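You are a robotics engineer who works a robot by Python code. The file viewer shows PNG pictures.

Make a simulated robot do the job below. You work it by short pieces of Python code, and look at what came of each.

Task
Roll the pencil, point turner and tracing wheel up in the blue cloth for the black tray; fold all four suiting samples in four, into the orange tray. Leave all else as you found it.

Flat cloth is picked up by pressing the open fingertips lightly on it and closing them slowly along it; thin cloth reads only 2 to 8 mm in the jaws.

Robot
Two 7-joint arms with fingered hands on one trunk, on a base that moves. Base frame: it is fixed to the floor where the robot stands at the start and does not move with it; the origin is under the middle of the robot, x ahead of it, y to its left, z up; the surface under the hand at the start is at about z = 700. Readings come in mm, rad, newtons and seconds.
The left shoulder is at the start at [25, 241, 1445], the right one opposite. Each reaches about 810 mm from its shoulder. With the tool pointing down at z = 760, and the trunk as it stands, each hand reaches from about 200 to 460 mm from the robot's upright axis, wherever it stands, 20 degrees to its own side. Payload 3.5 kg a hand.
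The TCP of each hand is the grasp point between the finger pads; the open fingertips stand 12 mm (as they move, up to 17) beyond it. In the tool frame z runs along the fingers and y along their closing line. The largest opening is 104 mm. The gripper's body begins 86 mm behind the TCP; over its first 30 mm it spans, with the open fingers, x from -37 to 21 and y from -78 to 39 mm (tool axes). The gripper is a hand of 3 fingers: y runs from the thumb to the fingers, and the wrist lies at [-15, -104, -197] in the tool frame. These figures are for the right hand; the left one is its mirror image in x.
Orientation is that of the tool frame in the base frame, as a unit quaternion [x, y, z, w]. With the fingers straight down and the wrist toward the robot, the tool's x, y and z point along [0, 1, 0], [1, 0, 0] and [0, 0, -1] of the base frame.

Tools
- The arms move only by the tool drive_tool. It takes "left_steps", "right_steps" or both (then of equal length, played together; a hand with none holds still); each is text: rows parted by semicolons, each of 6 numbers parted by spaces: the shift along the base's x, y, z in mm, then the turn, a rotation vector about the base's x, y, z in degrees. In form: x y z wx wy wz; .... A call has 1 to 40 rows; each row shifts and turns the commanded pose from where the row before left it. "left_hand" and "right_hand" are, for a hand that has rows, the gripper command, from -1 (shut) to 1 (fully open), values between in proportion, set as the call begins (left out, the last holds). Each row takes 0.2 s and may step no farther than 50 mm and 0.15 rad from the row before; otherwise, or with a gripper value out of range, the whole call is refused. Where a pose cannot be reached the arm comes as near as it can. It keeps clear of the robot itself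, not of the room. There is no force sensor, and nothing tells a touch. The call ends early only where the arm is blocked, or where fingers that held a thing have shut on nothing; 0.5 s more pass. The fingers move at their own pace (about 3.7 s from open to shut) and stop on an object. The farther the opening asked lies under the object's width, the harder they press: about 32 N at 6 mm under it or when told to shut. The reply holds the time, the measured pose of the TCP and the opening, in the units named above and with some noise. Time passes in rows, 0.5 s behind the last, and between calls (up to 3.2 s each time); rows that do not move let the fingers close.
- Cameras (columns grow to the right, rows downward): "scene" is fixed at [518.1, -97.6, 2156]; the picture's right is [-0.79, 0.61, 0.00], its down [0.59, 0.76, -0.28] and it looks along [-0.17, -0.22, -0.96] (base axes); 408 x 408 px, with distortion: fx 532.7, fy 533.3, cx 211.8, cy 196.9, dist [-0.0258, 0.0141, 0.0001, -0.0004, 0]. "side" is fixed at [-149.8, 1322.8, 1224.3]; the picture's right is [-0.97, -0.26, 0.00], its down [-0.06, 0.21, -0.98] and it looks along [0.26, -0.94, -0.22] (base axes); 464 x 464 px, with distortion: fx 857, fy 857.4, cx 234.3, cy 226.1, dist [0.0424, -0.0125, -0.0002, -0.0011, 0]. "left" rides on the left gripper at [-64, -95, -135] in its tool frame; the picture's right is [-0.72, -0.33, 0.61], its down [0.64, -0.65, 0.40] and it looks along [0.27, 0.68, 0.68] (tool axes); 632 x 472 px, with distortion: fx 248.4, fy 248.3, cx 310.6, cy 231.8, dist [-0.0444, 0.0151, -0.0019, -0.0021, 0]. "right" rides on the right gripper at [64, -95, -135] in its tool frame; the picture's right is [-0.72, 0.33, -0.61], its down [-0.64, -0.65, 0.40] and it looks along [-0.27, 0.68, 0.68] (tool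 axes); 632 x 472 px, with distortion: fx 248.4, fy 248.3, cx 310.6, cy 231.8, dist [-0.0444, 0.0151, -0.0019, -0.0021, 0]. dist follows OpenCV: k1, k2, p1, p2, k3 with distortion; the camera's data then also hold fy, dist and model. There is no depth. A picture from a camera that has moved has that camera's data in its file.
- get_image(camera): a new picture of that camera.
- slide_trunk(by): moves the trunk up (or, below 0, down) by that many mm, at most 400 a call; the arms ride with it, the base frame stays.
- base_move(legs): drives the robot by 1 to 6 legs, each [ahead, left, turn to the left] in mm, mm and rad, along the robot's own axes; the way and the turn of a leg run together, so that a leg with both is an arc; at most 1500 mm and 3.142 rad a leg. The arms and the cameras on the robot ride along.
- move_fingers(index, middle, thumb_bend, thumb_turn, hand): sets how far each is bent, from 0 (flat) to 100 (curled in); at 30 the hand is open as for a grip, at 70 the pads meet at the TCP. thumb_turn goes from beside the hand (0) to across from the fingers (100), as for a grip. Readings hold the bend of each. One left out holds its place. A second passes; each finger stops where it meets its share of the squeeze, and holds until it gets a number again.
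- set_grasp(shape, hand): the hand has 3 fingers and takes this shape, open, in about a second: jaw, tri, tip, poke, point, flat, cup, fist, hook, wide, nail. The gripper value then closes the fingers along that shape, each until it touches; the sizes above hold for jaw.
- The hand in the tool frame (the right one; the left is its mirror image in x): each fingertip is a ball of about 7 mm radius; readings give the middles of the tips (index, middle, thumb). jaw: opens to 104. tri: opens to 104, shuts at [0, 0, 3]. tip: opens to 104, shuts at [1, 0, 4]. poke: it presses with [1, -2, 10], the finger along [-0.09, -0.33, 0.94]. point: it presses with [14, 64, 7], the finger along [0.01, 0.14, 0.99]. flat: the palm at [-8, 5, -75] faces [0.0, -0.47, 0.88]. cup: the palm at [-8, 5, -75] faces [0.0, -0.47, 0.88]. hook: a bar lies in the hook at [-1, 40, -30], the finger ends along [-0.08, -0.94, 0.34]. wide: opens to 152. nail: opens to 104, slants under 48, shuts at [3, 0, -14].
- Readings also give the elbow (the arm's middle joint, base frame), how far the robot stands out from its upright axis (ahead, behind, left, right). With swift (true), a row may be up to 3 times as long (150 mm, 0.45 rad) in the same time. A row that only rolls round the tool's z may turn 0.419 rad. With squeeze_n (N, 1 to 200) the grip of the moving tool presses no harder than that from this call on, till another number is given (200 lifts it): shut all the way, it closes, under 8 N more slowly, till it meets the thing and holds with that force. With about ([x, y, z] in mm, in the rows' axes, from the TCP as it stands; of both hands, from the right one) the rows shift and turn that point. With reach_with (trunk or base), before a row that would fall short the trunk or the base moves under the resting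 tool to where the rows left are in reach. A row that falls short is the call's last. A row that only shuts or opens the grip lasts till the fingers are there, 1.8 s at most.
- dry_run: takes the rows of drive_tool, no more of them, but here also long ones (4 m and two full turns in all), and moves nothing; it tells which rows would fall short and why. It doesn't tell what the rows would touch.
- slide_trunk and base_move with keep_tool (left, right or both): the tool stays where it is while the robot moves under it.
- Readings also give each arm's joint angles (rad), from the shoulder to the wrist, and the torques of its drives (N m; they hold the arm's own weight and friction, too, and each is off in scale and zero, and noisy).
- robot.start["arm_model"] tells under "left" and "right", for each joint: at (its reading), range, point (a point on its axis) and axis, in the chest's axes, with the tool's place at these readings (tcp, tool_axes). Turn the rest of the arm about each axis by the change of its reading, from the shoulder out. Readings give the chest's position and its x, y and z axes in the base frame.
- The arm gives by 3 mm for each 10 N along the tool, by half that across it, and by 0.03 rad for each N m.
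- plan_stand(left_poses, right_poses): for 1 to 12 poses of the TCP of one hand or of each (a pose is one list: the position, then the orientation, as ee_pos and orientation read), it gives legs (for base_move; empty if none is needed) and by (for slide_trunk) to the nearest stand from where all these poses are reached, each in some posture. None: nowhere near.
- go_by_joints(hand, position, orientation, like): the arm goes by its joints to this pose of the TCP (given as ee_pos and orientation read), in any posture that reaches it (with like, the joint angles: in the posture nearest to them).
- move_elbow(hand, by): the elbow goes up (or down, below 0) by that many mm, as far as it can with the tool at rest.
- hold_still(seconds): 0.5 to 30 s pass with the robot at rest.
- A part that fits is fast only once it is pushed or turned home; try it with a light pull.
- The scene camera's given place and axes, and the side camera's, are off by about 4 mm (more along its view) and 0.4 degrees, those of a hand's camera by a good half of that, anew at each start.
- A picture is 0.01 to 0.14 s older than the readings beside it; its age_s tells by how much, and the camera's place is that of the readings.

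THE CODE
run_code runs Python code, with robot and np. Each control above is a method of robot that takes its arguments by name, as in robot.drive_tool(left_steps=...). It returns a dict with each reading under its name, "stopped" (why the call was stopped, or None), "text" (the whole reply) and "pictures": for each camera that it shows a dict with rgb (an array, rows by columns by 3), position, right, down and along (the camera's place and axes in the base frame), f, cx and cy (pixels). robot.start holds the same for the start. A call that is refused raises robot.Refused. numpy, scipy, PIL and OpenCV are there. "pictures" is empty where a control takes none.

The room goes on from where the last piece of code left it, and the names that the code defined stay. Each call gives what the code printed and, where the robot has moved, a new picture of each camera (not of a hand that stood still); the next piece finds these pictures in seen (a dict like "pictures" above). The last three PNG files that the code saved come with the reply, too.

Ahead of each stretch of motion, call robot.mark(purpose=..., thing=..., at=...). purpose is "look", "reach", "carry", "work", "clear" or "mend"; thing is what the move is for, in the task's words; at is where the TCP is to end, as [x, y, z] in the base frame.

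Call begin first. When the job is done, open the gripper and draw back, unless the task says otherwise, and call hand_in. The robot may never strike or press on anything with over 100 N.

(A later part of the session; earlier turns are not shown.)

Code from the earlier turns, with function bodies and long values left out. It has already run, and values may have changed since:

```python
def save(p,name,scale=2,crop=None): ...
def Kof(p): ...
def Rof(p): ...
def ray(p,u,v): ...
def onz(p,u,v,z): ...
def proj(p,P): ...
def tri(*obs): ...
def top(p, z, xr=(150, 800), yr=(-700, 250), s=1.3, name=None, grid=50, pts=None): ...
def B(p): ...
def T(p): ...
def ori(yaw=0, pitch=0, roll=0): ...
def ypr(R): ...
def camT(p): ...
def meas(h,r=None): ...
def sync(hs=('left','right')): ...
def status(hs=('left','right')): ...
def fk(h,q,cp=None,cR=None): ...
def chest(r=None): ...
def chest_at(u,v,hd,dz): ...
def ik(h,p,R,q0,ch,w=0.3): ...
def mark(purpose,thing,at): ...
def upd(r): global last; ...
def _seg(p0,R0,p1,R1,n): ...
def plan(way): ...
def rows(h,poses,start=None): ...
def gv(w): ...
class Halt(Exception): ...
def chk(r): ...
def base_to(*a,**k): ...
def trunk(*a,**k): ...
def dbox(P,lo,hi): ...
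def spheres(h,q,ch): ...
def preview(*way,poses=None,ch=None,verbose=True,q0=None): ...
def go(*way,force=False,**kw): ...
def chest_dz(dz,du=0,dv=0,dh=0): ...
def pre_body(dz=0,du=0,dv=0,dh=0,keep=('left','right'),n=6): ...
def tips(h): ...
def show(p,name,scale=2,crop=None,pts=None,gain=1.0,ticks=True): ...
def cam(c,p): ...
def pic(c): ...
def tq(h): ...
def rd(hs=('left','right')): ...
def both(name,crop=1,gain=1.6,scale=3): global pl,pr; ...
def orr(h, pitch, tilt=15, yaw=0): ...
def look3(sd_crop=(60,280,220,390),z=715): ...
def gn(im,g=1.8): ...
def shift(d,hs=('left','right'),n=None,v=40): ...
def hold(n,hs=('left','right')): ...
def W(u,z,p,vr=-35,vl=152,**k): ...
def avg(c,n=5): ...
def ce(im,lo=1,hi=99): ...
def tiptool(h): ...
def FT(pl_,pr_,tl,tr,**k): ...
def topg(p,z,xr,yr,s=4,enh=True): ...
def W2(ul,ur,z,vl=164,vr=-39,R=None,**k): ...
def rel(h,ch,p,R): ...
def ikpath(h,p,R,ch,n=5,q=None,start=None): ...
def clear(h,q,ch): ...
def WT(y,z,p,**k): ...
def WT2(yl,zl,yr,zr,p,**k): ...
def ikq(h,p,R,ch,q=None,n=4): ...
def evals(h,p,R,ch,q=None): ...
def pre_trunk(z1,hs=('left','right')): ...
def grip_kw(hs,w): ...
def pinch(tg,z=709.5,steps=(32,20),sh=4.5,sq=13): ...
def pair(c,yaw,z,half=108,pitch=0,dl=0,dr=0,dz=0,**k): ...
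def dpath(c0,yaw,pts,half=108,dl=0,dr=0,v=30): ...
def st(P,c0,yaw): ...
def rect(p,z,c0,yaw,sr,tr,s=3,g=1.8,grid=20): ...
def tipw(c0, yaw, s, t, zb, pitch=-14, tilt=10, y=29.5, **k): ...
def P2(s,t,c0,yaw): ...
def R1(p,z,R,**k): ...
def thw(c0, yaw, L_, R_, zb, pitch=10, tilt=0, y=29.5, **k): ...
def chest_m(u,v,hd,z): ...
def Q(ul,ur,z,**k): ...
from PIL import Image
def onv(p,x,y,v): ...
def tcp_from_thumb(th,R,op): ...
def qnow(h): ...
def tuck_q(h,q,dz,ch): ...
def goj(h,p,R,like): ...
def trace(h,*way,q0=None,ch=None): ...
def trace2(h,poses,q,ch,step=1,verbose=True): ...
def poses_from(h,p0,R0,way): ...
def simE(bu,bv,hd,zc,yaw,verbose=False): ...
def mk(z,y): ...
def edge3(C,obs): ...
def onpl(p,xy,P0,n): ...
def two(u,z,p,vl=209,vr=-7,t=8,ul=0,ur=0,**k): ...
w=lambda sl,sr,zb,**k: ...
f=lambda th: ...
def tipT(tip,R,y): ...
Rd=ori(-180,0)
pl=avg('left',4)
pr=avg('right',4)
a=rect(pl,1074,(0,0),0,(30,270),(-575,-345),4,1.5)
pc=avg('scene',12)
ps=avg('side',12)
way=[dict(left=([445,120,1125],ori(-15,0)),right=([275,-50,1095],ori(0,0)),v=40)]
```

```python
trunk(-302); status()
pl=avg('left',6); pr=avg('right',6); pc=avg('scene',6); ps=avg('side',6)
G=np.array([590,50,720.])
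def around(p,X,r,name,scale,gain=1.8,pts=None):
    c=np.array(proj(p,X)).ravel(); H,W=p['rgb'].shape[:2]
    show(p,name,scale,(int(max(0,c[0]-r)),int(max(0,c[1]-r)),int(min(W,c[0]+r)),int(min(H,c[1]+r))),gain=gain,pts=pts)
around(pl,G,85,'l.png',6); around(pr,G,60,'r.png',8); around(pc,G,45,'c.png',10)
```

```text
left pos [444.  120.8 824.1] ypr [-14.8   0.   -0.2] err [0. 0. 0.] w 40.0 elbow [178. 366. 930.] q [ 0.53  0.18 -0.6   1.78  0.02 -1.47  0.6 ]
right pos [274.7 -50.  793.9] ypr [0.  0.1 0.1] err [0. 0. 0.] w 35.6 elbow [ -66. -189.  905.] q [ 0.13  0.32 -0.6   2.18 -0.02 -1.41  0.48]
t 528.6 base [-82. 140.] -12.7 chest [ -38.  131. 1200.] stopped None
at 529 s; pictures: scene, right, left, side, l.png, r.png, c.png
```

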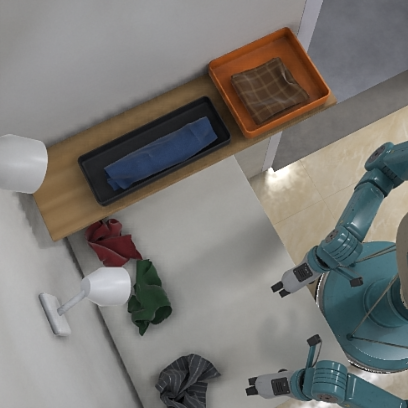

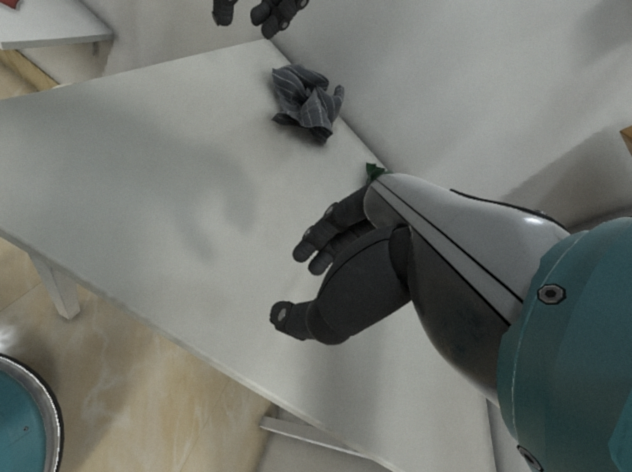

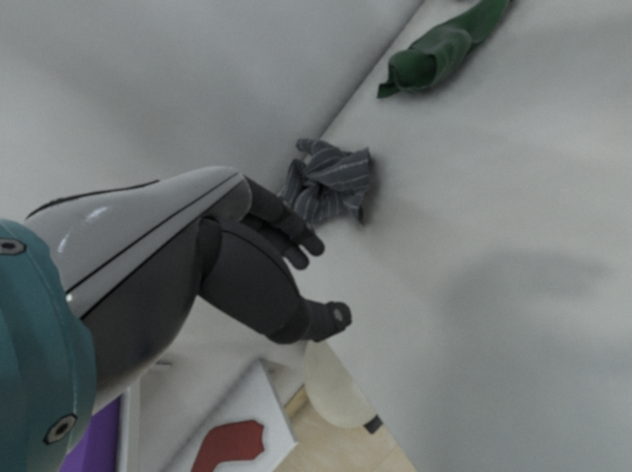

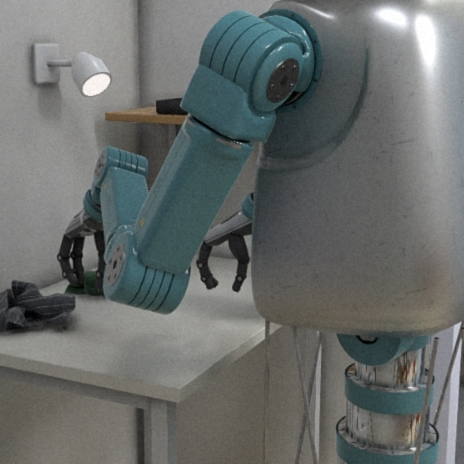

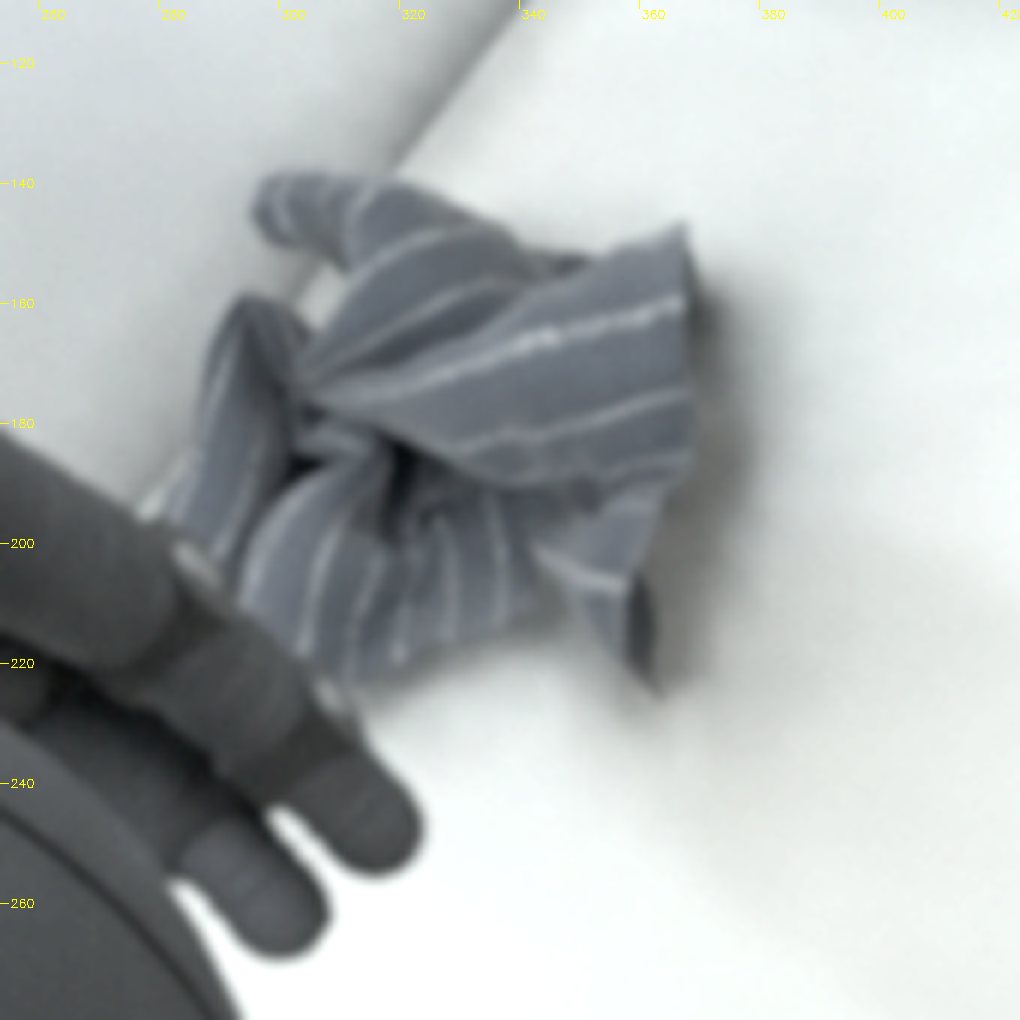

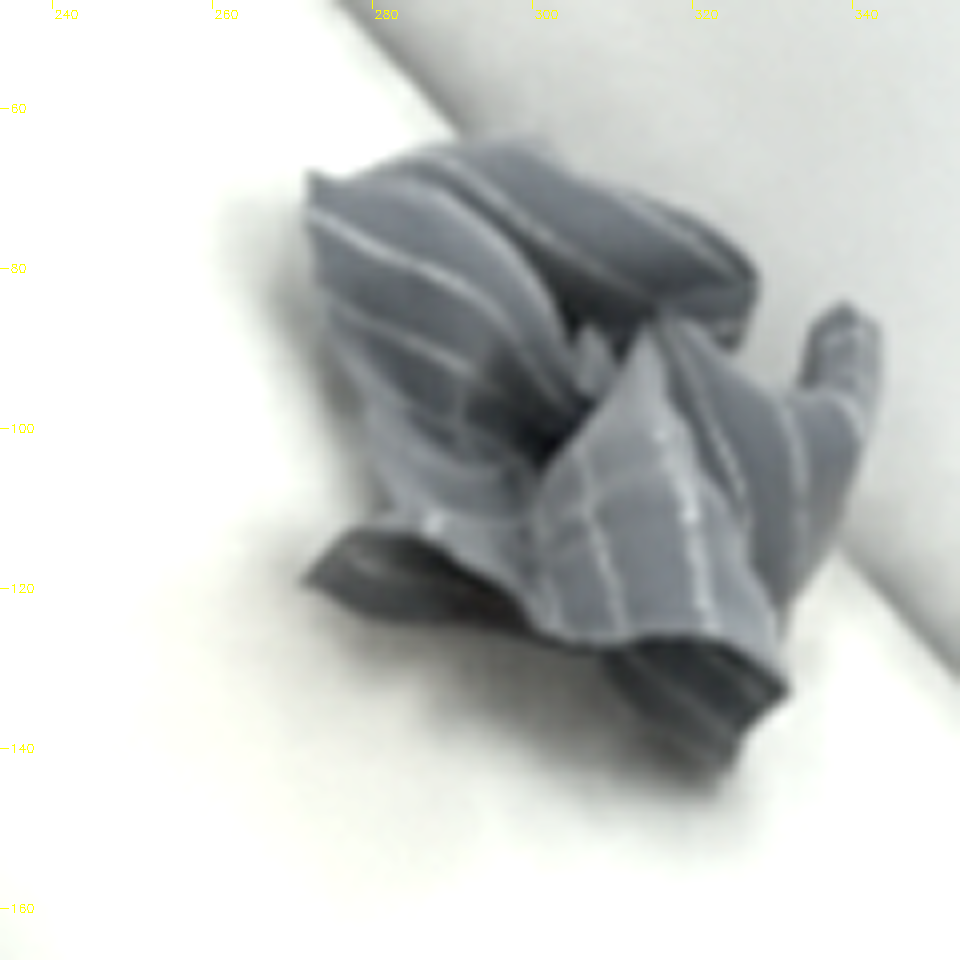

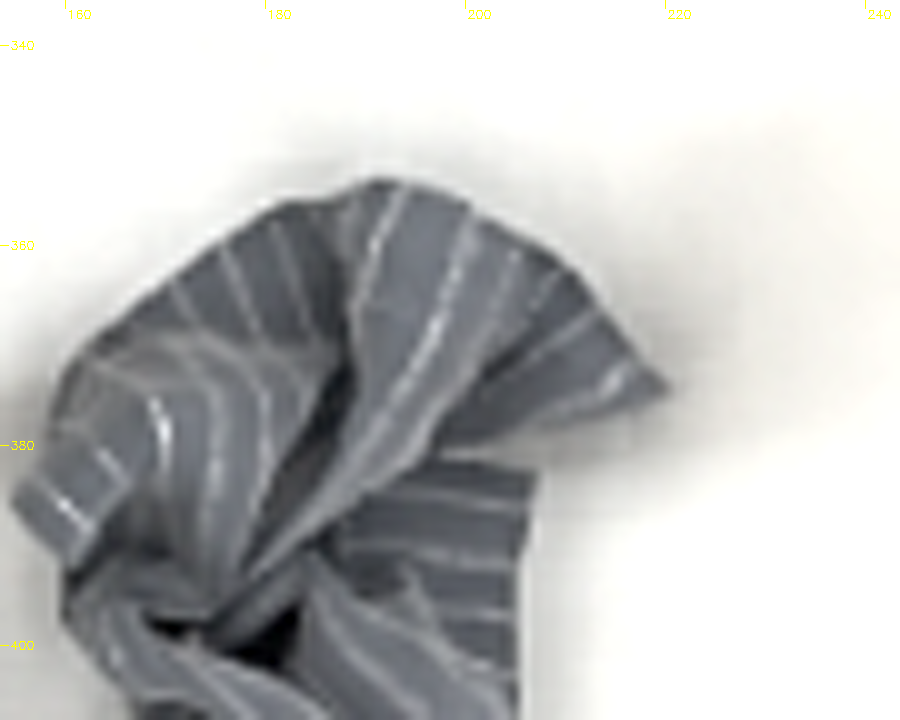

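```python
print('tip',tri((pl,363,225),(pr,271.5,119),(pc,220.5,374.5)))
print('top of mouth',tri((pl,358,206),(pr,281,112),(pc,215,372)))
print('edge2',tri((pl,368,186),(pr,303,126),(pc,209,361)), tri((pl,367,147),(pr,332,132),(pc,190,354)))
for xy in [(271.5,119),(281,124),(292,125),(303,126)]: print(xy,np.round(onz(pr,*xy,701)))
for xy in [(220.5,374.5),(210,378.5),(198,381)]: print(xy,np.round(onz(pc,*xy,701)),np.round(onz(pc,*xy,715)))
for xy in [(363,225),(352,212),(363,213)]: print(xy,np.round(onz(pl,*xy,701)))
around(ps,np.array([560,50,720.]),35,'s.png',14)
around(pl,np.array([545,50,712.]),30,'l.png',16,2.2)
```

```text
tip (array([534.5,  61.8, 706.9]), [2.5, 0.7, 1.8])
top of mouth (array([543.6,  51.4, 724. ]), [2.6, 5.9, 4.1])
edge2 (array([546.1,  19.6, 730.9]), [4.1, 0.5, 3.6]) (array([580.6, -20.4, 742.1]), [2.2, 1.1, 1.2])
(271.5, 119) [544.  62. 701.]
(281, 124) [553.  47. 701.]
(292, 125) [576.  34. 701.]
(303, 126) [601.  20. 701.]
(220.5, 374.5) [534.  60. 701.] [534.  60. 715.]
(210, 378.5) [563.  56. 701.] [563.  56. 715.]
(198, 381) [593.  48. 701.] [593.  47. 715.]
(363, 225) [540.  64. 701.]
(352, 212) [569.  58. 701.]
(363, 213) [552.  51. 701.]
at 529 s; pictures: s.png, l.png
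```

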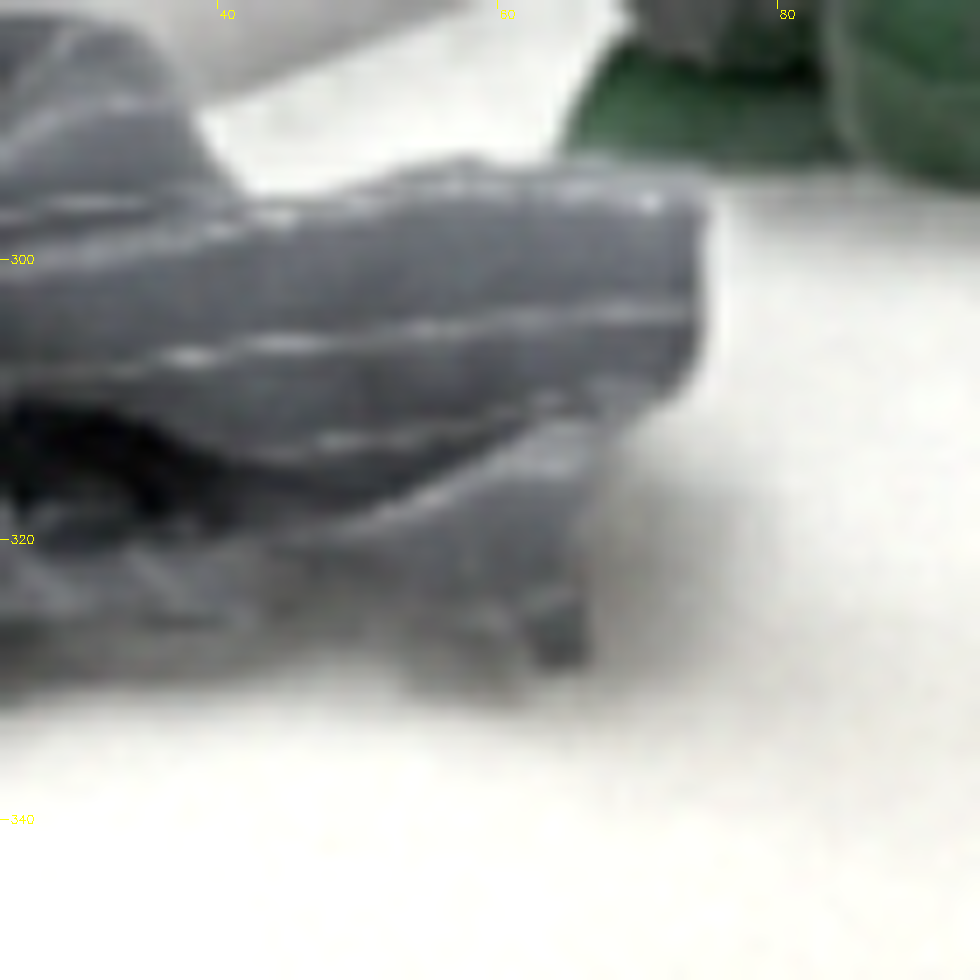

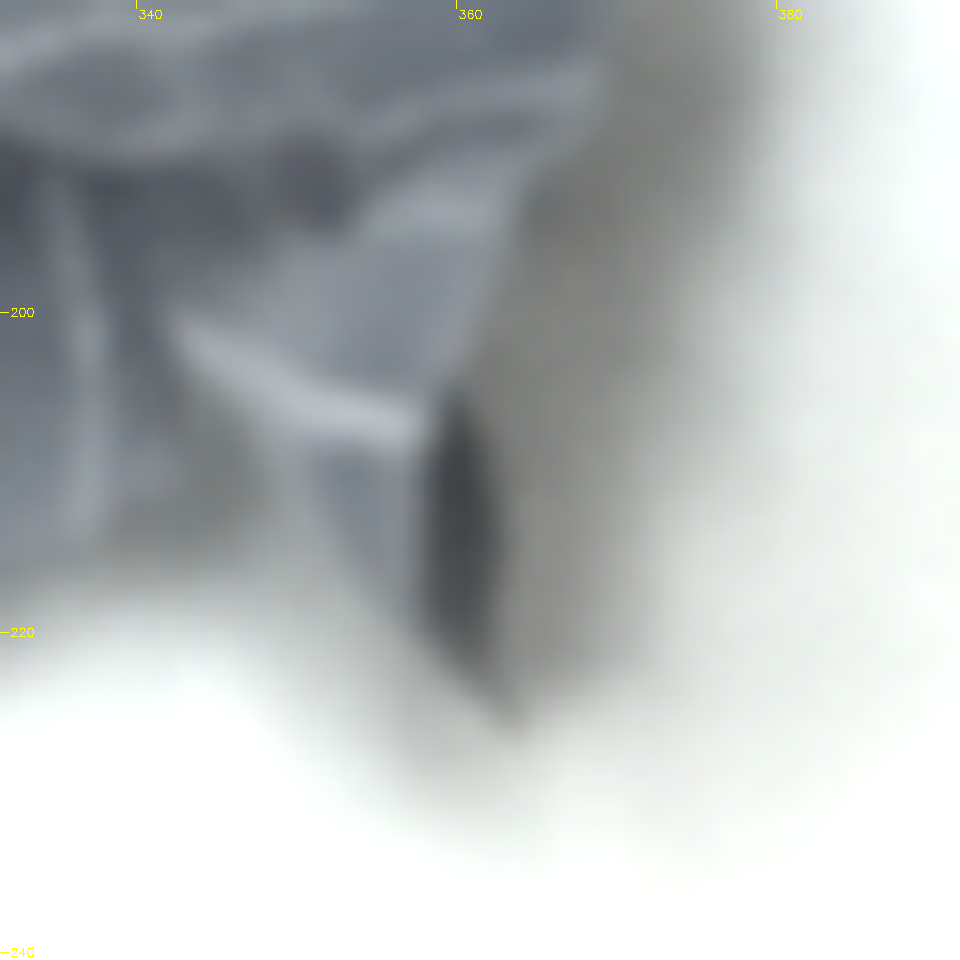

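```python
status(['left','right'])
pl=avg('left',4); pr=avg('right',4); pc=avg('scene',6); ps=avg('side',4)
show(pl,'l.png',2); show(pr,'r.png',2); show(pc,'c.png',3)
```

```text
left pos [444.  120.8 824.1] ypr [-14.8   0.   -0.2] err [0. 0. 0.] w 40.0 elbow [178. 366. 930.] q [ 0.53  0.18 -0.6   1.78  0.02 -1.47  0.6 ]
right pos [274.7 -50.  793.9] ypr [0.  0.1 0.1] err [0. 0. 0.] w 35.6 elbow [ -66. -189.  905.] q [ 0.13  0.32 -0.6   2.18 -0.02 -1.41  0.48]
t 528.6 base [-82. 140.] -12.7 chest [ -38.  131. 1200.] stopped None
at 529 s; pictures: l.png, r.png, c.png
```

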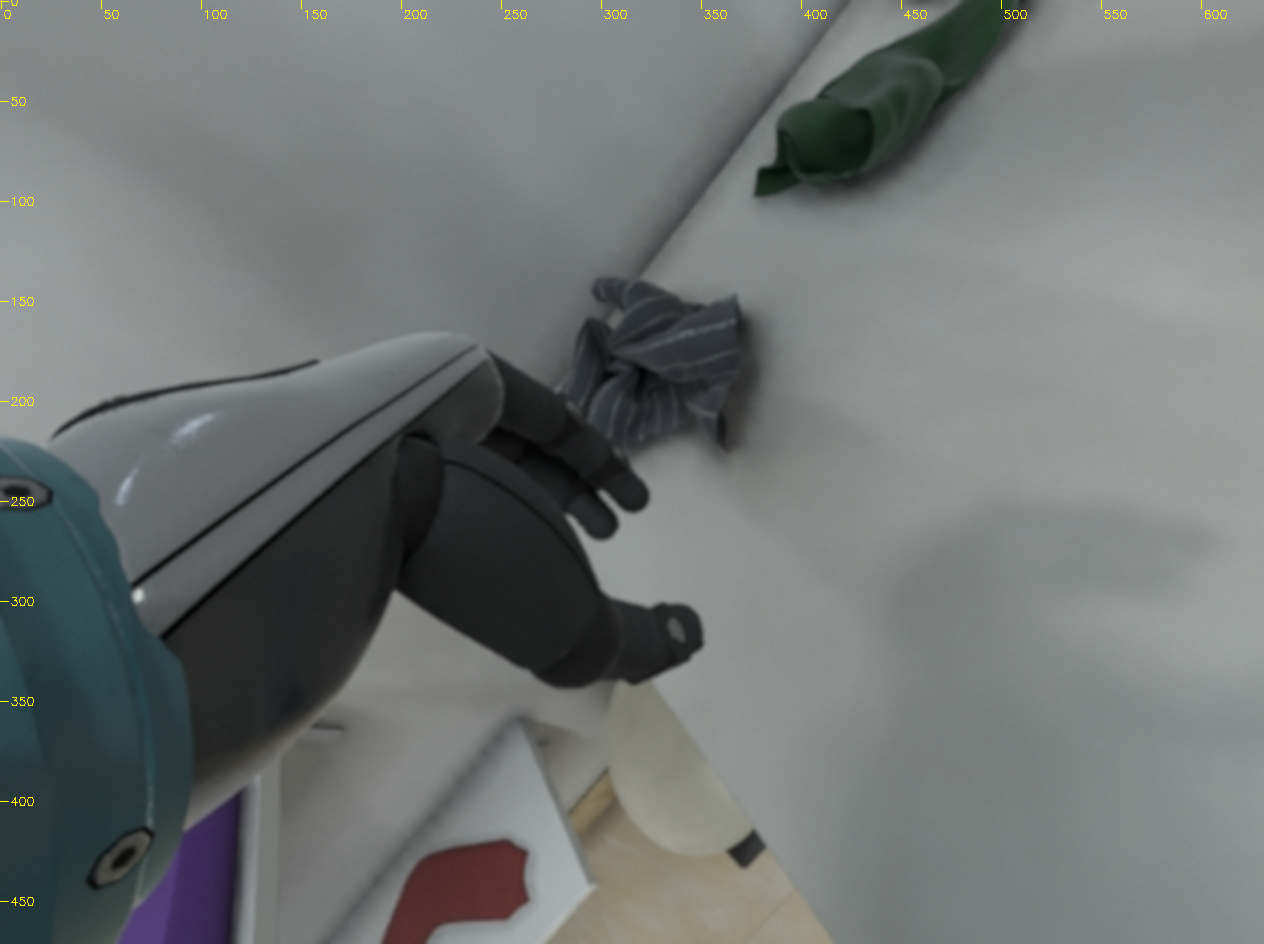

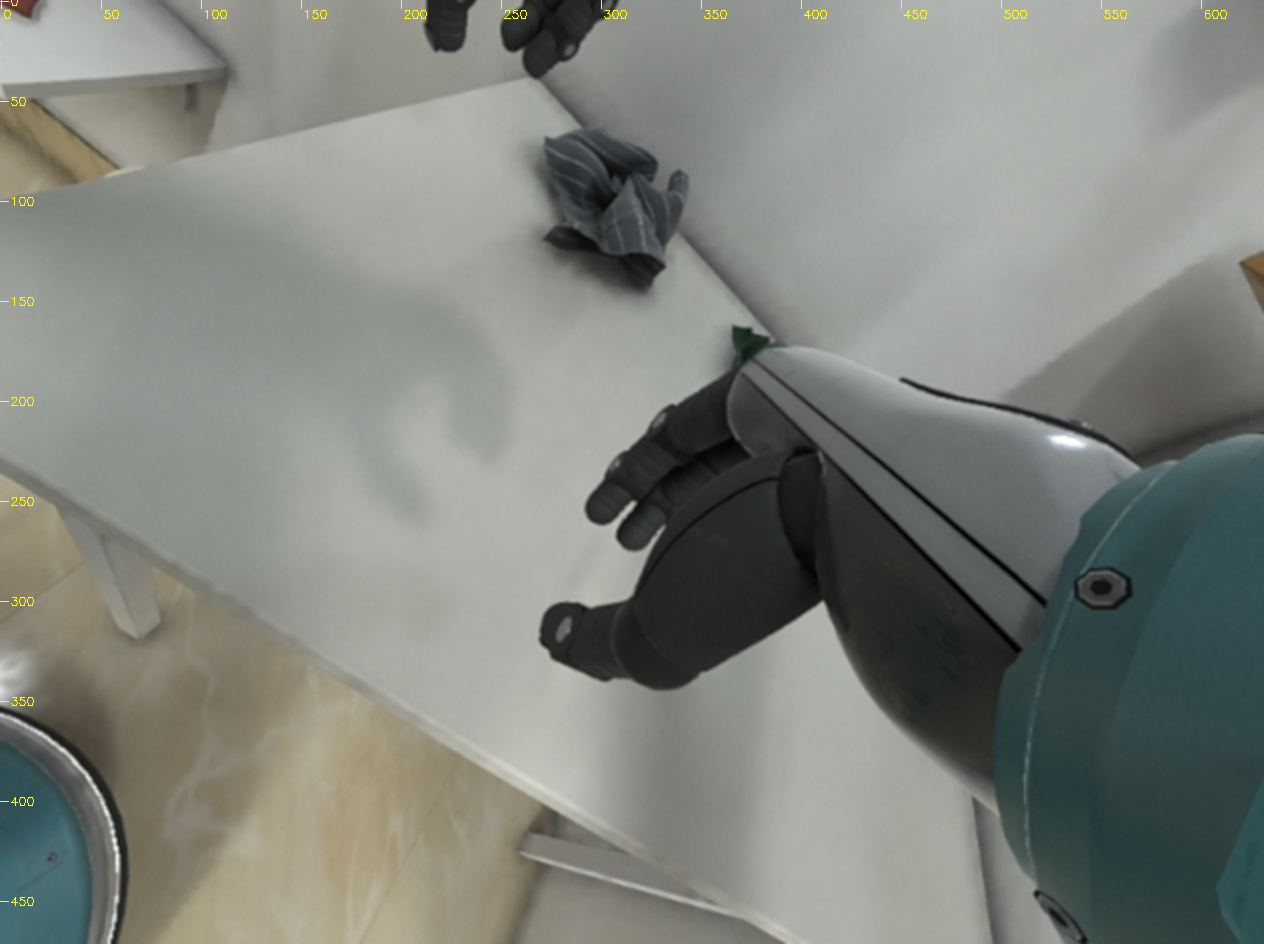

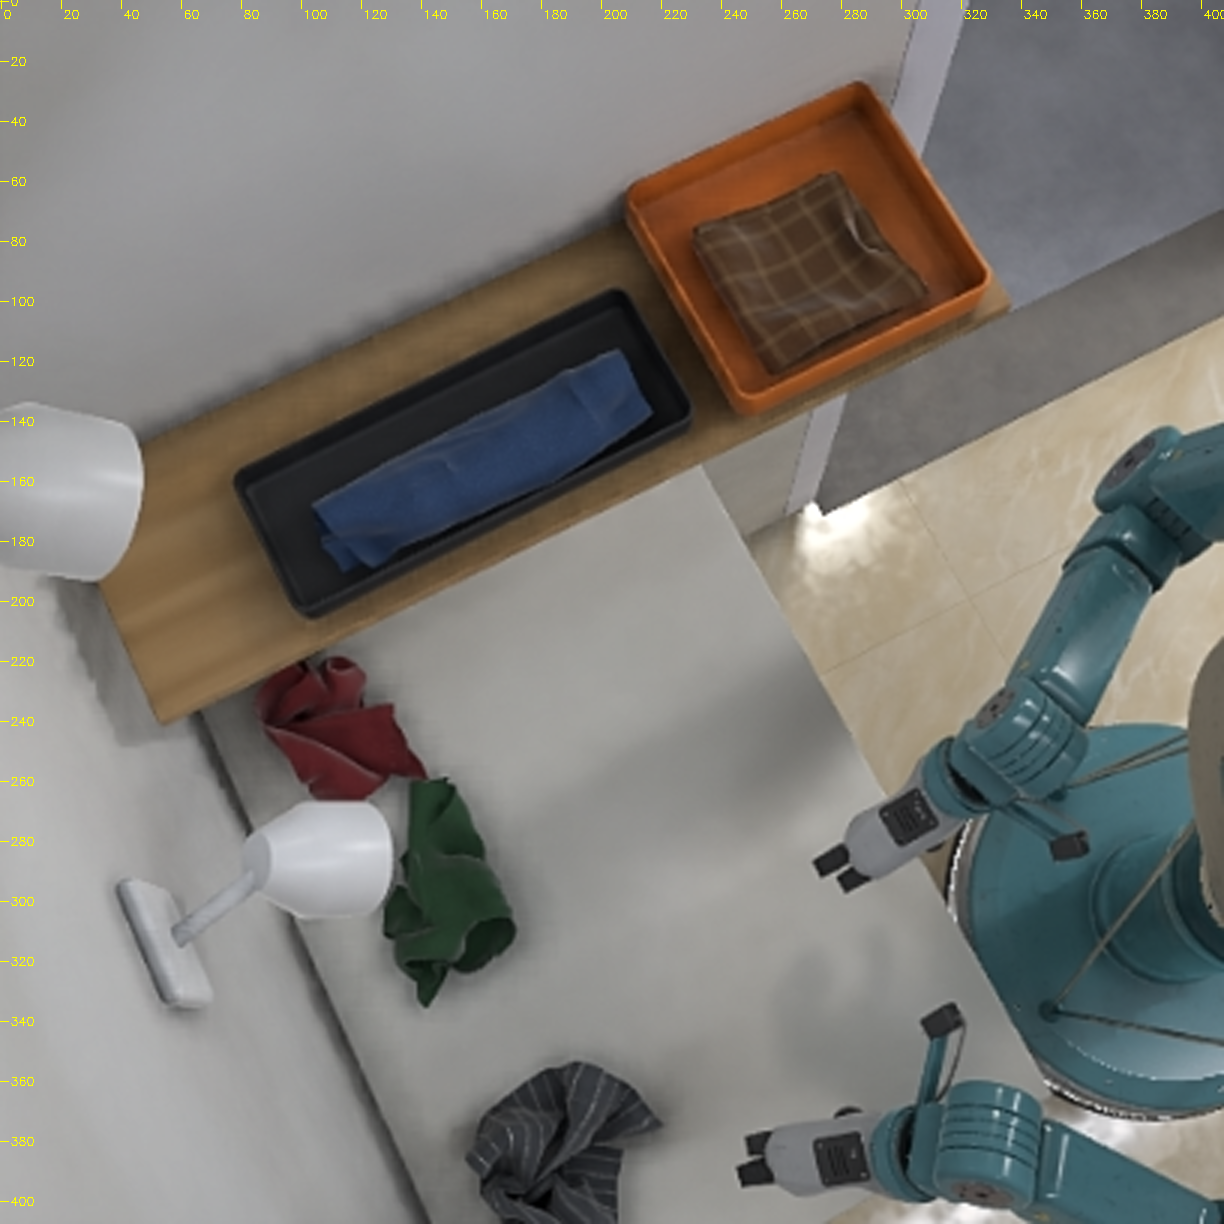

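```python
pl=avg('left',10); pr=avg('right',10); pc=avg('scene',10)
show(pl,'l.png',10,crop=(275,125,385,235),gain=2.0); show(pr,'r.png',11,crop=(260,50,360,155),gain=2.0); show(pc,'c.png',14,crop=(145,340,230,408),gain=2.0)
```

```text
at 529 s; pictures: l.png, r.png, c.png
```

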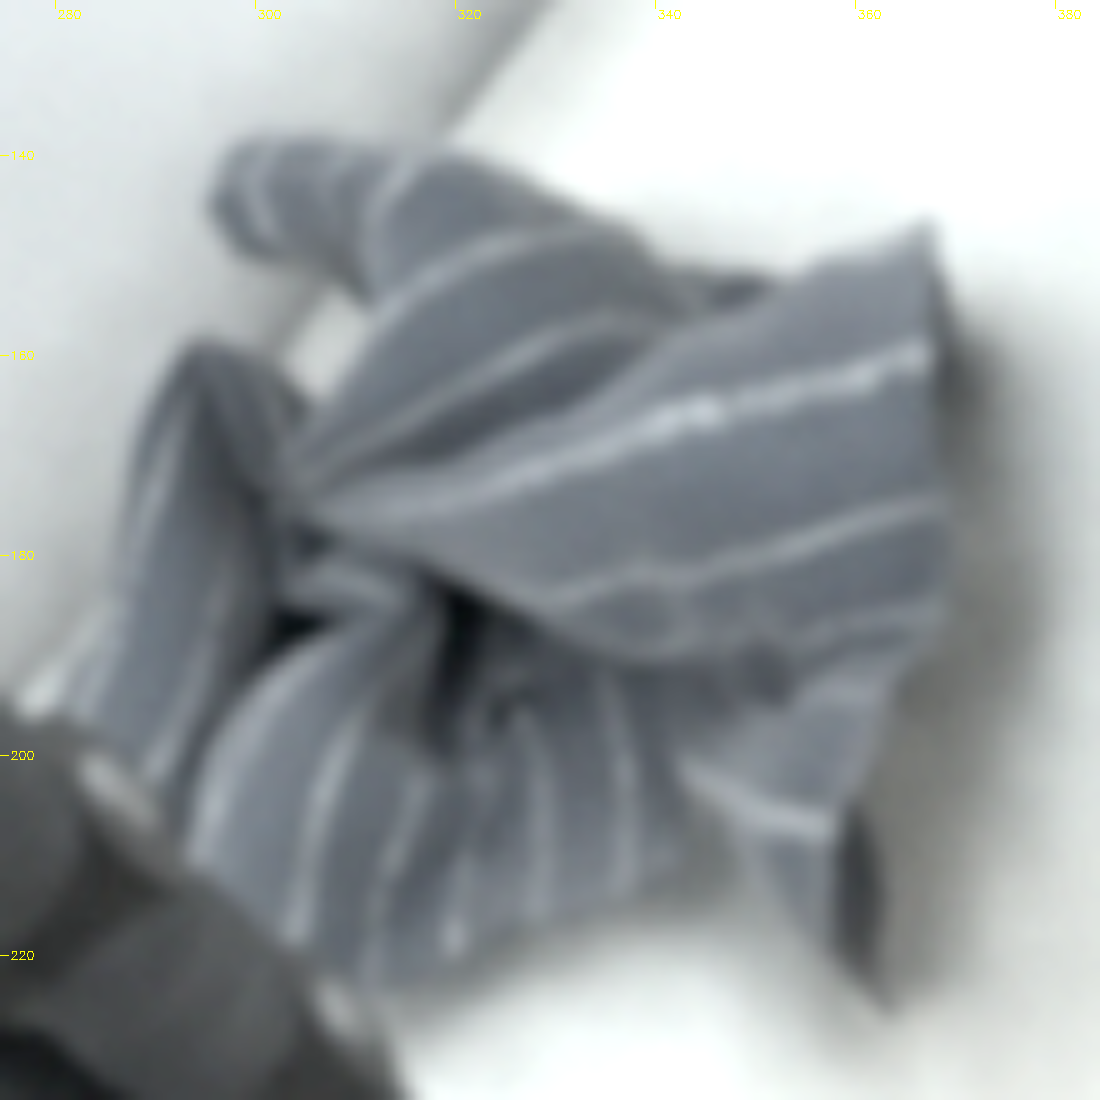

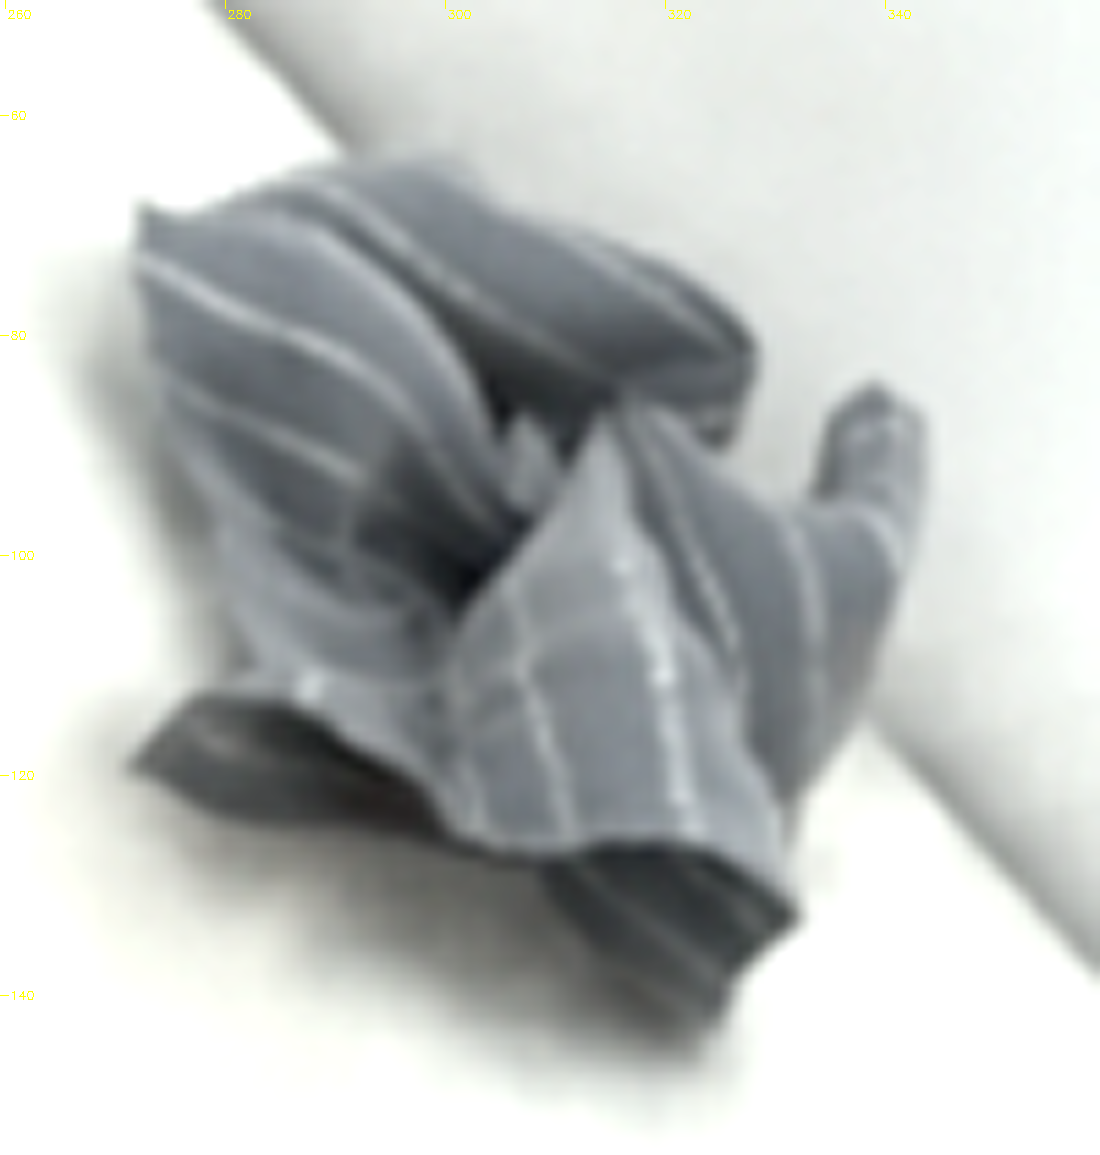

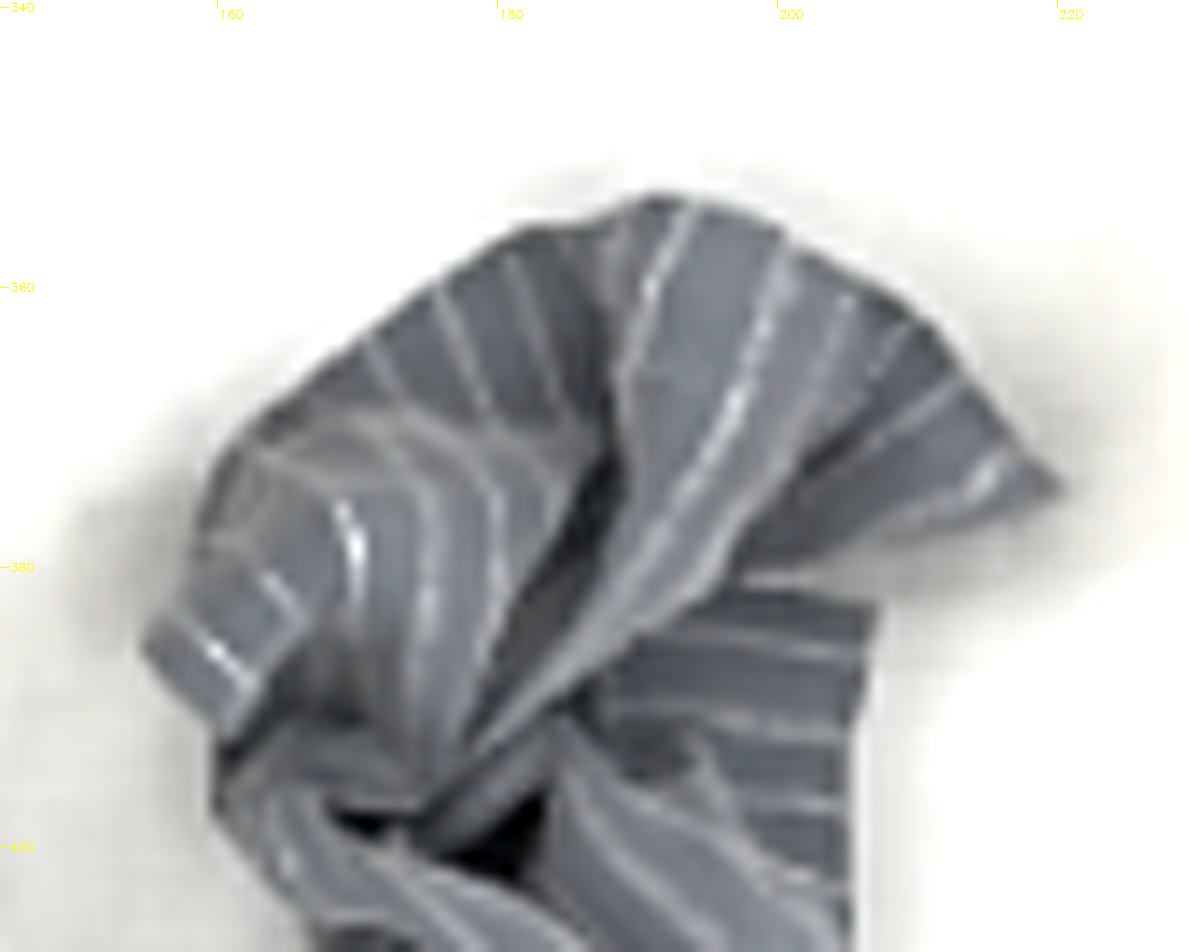

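```python
ps=avg('side',12)
around(ps,(610,70,730),70,'s.png',9,gain=2.0)
```

```text
at 529 s; pictures: s.png
```

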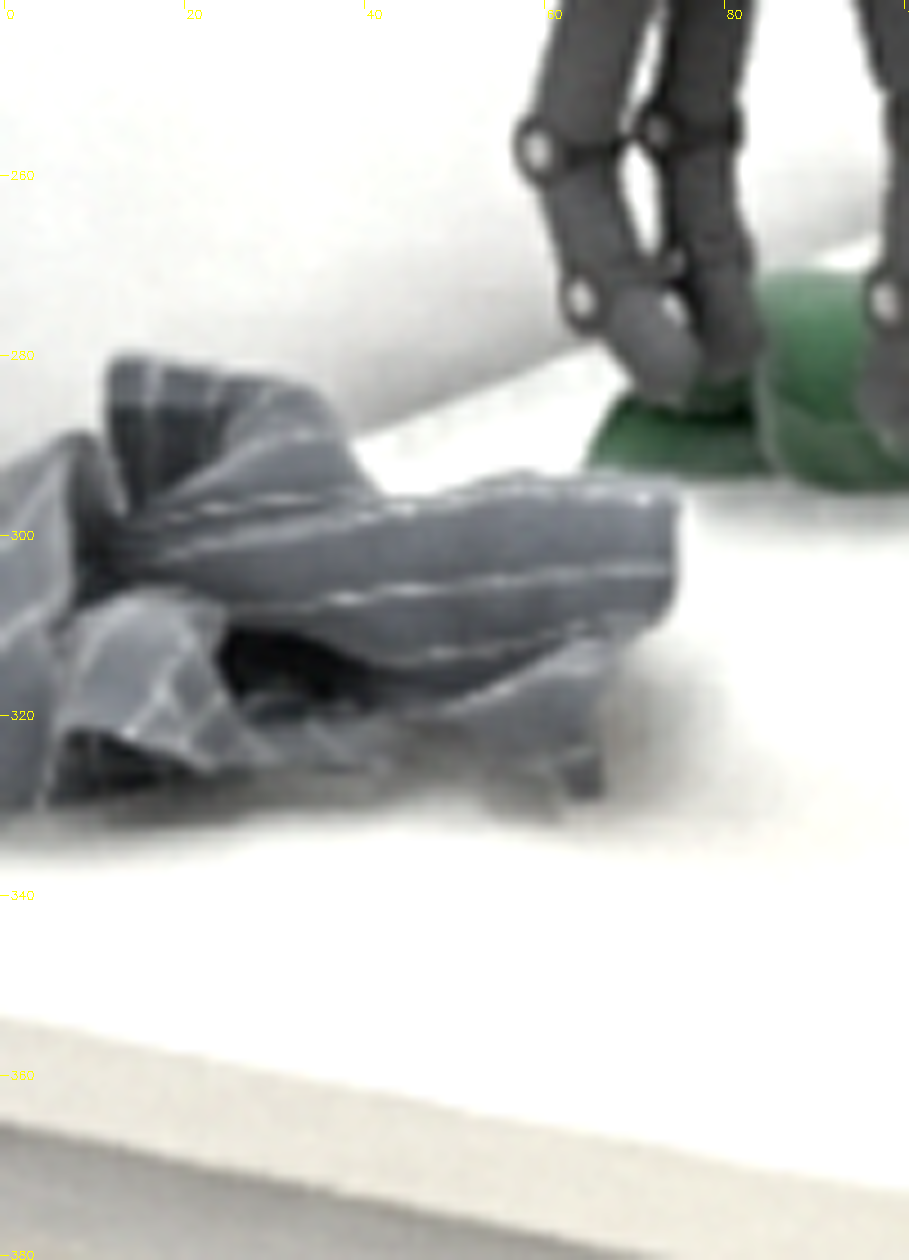

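```python
LS=[(366.5,159.5),(368,175),(368,186),(363,193),(357,207),(363,225)]
RS=[(322.5,126.3),(311,127.3),(302.5,125.5),(297,120),(287.5,113),(271.5,119)]
for a,b in zip(LS,RS):
    X,e=tri((pl,*a),(pr,*b)); print(X,e,proj(pc,X).round(1),proj(ps,X).round(1))
print(tiptool('left').round(1))
```

```text
[566.6  -2.8 743.3] [0.7, 0.7] [[198.  358.3]] [[ 74.3 297. ]]
[560.6   9.7 730.5] [1.1, 1.1] [[202.4 361.6]] [[ 73.2 305.7]]
[552.6  21.2 726.5] [1.0, 1.0] [[207.2 364.2]] [[ 73.1 310. ]]
[550.6  32.5 727.6] [0.7, 0.7] [[209.9 367.9]] [[ 70.3 311.3]]
[545.   50.4 727. ] [1.6, 1.6] [[215.1 373.4]] [[ 66.9 314.8]]
[537.9  62.8 704.1] [1.4, 1.4] [[219.7 376.2]] [[ 66.5 329.2]]
[[ -6.4  26.8   4.3]
 [ 10.8  27.1   4.1]
 [ -0.4 -28.2   3.9]]
at 529 s; pictures: none, as the robot has not moved
```

```python
for pit in (40,44,48):
    RL=ori(-12,pit); op=48
    W=[dict(left=(tcp_from_thumb((500,48,760),RL,op),ori(-13,pit*0.75)),v=25),dict(left=(tcp_from_thumb((528,38,720),RL,op),RL),v=16),dict(left=(tcp_from_thumb((546,34,712),RL,op),RL),v=10),dict(left=(tcp_from_thumb((562,30,713),RL,op),RL),v=8),dict(left=((569,28.5,730),RL),v=8)]
    print(pit,tcp_from_thumb((562,30,713),RL,op).round(1)); preview(*W)
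```

```text
40 [583.7  25.4 735.5]
left 18 rows; clearance (47, 'table', 15, 17) ik err 1.7 end elbow [218. 250. 983.] q [ 0.87 -0.13 -1.32  0.45 -1.05 -0.74  2.19] ext 578
44 [582.1  25.7 737. ]
left 17 rows; clearance (37, 'table', 15, 16) ik err 5.0 end elbow [206. 219. 991.] q [ 0.88 -0.25 -1.33  0.2  -1.28 -0.75  2.45] ext 583
48 [580.4  26.1 738.4]
left 17 rows; clearance (32, 'table', 15, 16) ik err 9.2 end elbow [203. 222. 987.] q [ 0.86 -0.24 -1.32  0.2  -1.37 -0.8   2.51] ext 583
at 529 s; pictures: none, as the robot has not moved
```

```python
for yaw,pit in ((-25,44),(-35,44),(-35,40),(-45,44)):
    RL=ori(yaw,pit); op=48
    d=np.array([np.cos(np.radians(yaw)),np.sin(np.radians(yaw)),0]); E=np.array([563,27,713.])
    W=[dict(left=(tcp_from_thumb(E-d*65+[0,0,45],RL,op),ori(yaw,pit*0.75)),v=25),dict(left=(tcp_from_thumb(E-d*36+[0,0,7],RL,op),RL),v=16),dict(left=(tcp_from_thumb(E-d*18-[0,0,1],RL,op),RL),v=10),dict(left=(tcp_from_thumb(E,RL,op),RL),v=8)]
    print(yaw,pit,tcp_from_thumb(E,RL,op).round(1)); preview(*W); go(*W,dry=True)
```

```text
-25 44 [581.6  18.3 737. ]
left 13 rows; clearance (42, 'table', 15, 9) ik err 0.2 end elbow [223. 237. 994.] q [ 0.9  -0.18 -1.2   0.2  -1.78 -0.56  2.76] ext 583
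13 rows every row is in reach
left fingertips at the last pose, as now bent (base frame): [[590.0, -105.0, 752.0], [600.0, -91.0, 752.0], [561.0, -77.0, 715.0]]
-35 44 [579.9  15.2 737. ]
left 14 rows; clearance (42, 'table', 15, 10) ik err 1.4 end elbow [232. 251. 995.] q [ 0.86 -0.2  -0.17  0.2  -0.26  0.48  0.19] ext 583
14 rows every row is in reach
left fingertips at the last pose, as now bent (base frame): [[585.0, -110.0, 752.0], [597.0, -98.0, 752.0], [561.0, -77.0, 715.0]]
-35 40 [581.2  14.3 735.5]
left 13 rows; clearance (52, 'table', 15, 9) ik err 0.0 end elbow [222. 257. 983.] q [ 0.81 -0.18 -0.24  0.36 -0.29  0.31  0.28] ext 581
13 rows every row is in reach
left fingertips at the last pose, as now bent (base frame): [[587.0, -112.0, 749.0], [599.0, -100.0, 749.0], [561.0, -77.0, 714.0]]
-45 44 [577.5  12.5 737. ]
left 14 rows; clearance (42, 'table', 15, 10) ik err 7.9 end elbow [242. 263. 998.] q [ 0.91 -0.09 -0.89  0.2   0.17  0.52  0.4 ] ext 583
14 rows left hand would fall short: row 13, 14 (row 13: the arm is stretched; short by 5.0 mm and 0.0 rad; the last pose is in reach with the trunk moved by -100.0 mm; with reach_with the robot looks for a place from which the rows are in reach)
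left fingertips at the last pose, as now bent (base frame): [[578.0, -114.0, 752.0], [592.0, -105.0, 752.0], [561.0, -78.0, 715.0]]
at 529 s; pictures: scene, side
```

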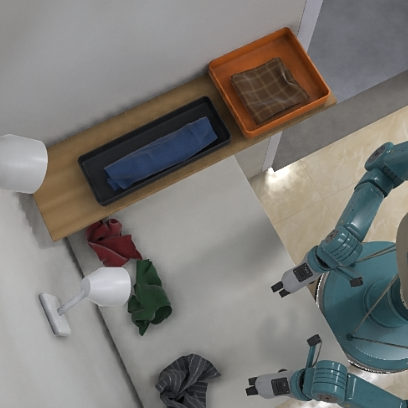

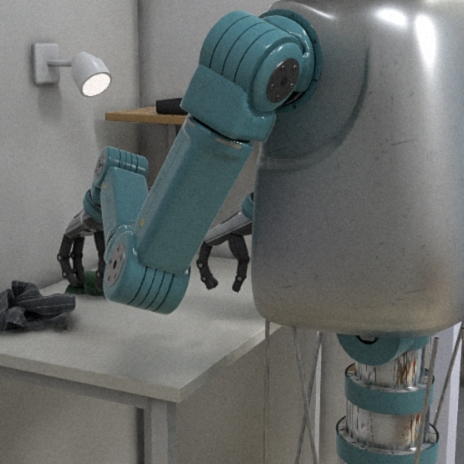

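```python
for yaw,pit in ((-12,32),(-12,36),(-18,34)):
    RL=ori(yaw,pit); op=46
    d=np.array([np.cos(np.radians(yaw)),np.sin(np.radians(yaw)),0]); E=np.array([563,35,713.])
    W=[dict(left=(tcp_from_thumb(E-d*65+[0,0,45],RL,op),ori(yaw,pit*0.75)),v=25),dict(left=(tcp_from_thumb(E-d*36+[0,0,7],RL,op),RL),v=16),dict(left=(tcp_from_thumb(E-d*18-[0,0,1],RL,op),RL),v=10),dict(left=(tcp_from_thumb(E,RL,op),RL),v=8)]
    print(yaw,pit,tcp_from_thumb(E,RL,op).round(1)); preview(*W)
```

```text
-12 32 [586.7  30.  731.7]
left 13 rows; clearance (70, 'table', 15, 9) ik err 0.0 end elbow [231. 247. 996.] q [ 0.92 -0.14 -1.17  0.43 -0.88 -0.59  1.94] ext 579
-12 36 [585.4  30.2 733.4]
left 13 rows; clearance (61, 'table', 15, 9) ik err 0.0 end elbow [227. 243. 994.] q [ 0.91 -0.15 -1.25  0.39 -0.99 -0.63  2.11] ext 580
-18 34 [585.5  27.7 732.5]
left 13 rows; clearance (65, 'table', 15, 9) ik err 0.0 end elbow [230. 266. 985.] q [ 0.87 -0.08 -1.1   0.52 -1.05 -0.5   1.97] ext 575
at 529 s; pictures: none, as the robot has not moved
```

```python
yaw,pit,op=-16,32,46; RL=ori(yaw,pit)
d=np.array([np.cos(np.radians(yaw)),np.sin(np.radians(yaw)),0]); E=np.array([563,35,713.])
mark('reach','grey suiting sample',tuple(tcp_from_thumb(E,RL,op)))
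go(dict(left=(tcp_from_thumb(E-d*68+[0,20,48],RL,op),ori(yaw,24)),v=25),dict(left=(tcp_from_thumb(E-d*38+[0,0,8],RL,op),RL),v=16),L=op)
status(['left']); print(tips('left').round(1))
pl=avg('left',6); pr=avg('right',6); ps=avg('side',6)
show(pl,'l.png',4,crop=(220,130,440,360),gain=1.8); around(pr,(570,35,730),65,'r.png',8,gain=1.8); around(ps,(560,35,735),55,'s.png',8,gain=1.8)
```

```text
left pos [550.2  38.6 738.3] ypr [-16.3  31.9   0.4] err [ 0.4 -0.2 -1.4] w 44.8 elbow [189. 299. 943.] q [ 0.64 -0.02 -0.78  0.93 -0.92 -0.56  1.43]
t 530.9 base [-82. 140.] -12.7 chest [ -37.  131. 1200.] stopped None
[[575.2  24.8 750.4]
 [580.3  41.5 752.1]
 [526.3  45.9 719. ]]
at 531 s; pictures: scene, left, side, l.png, r.png, s.png
```

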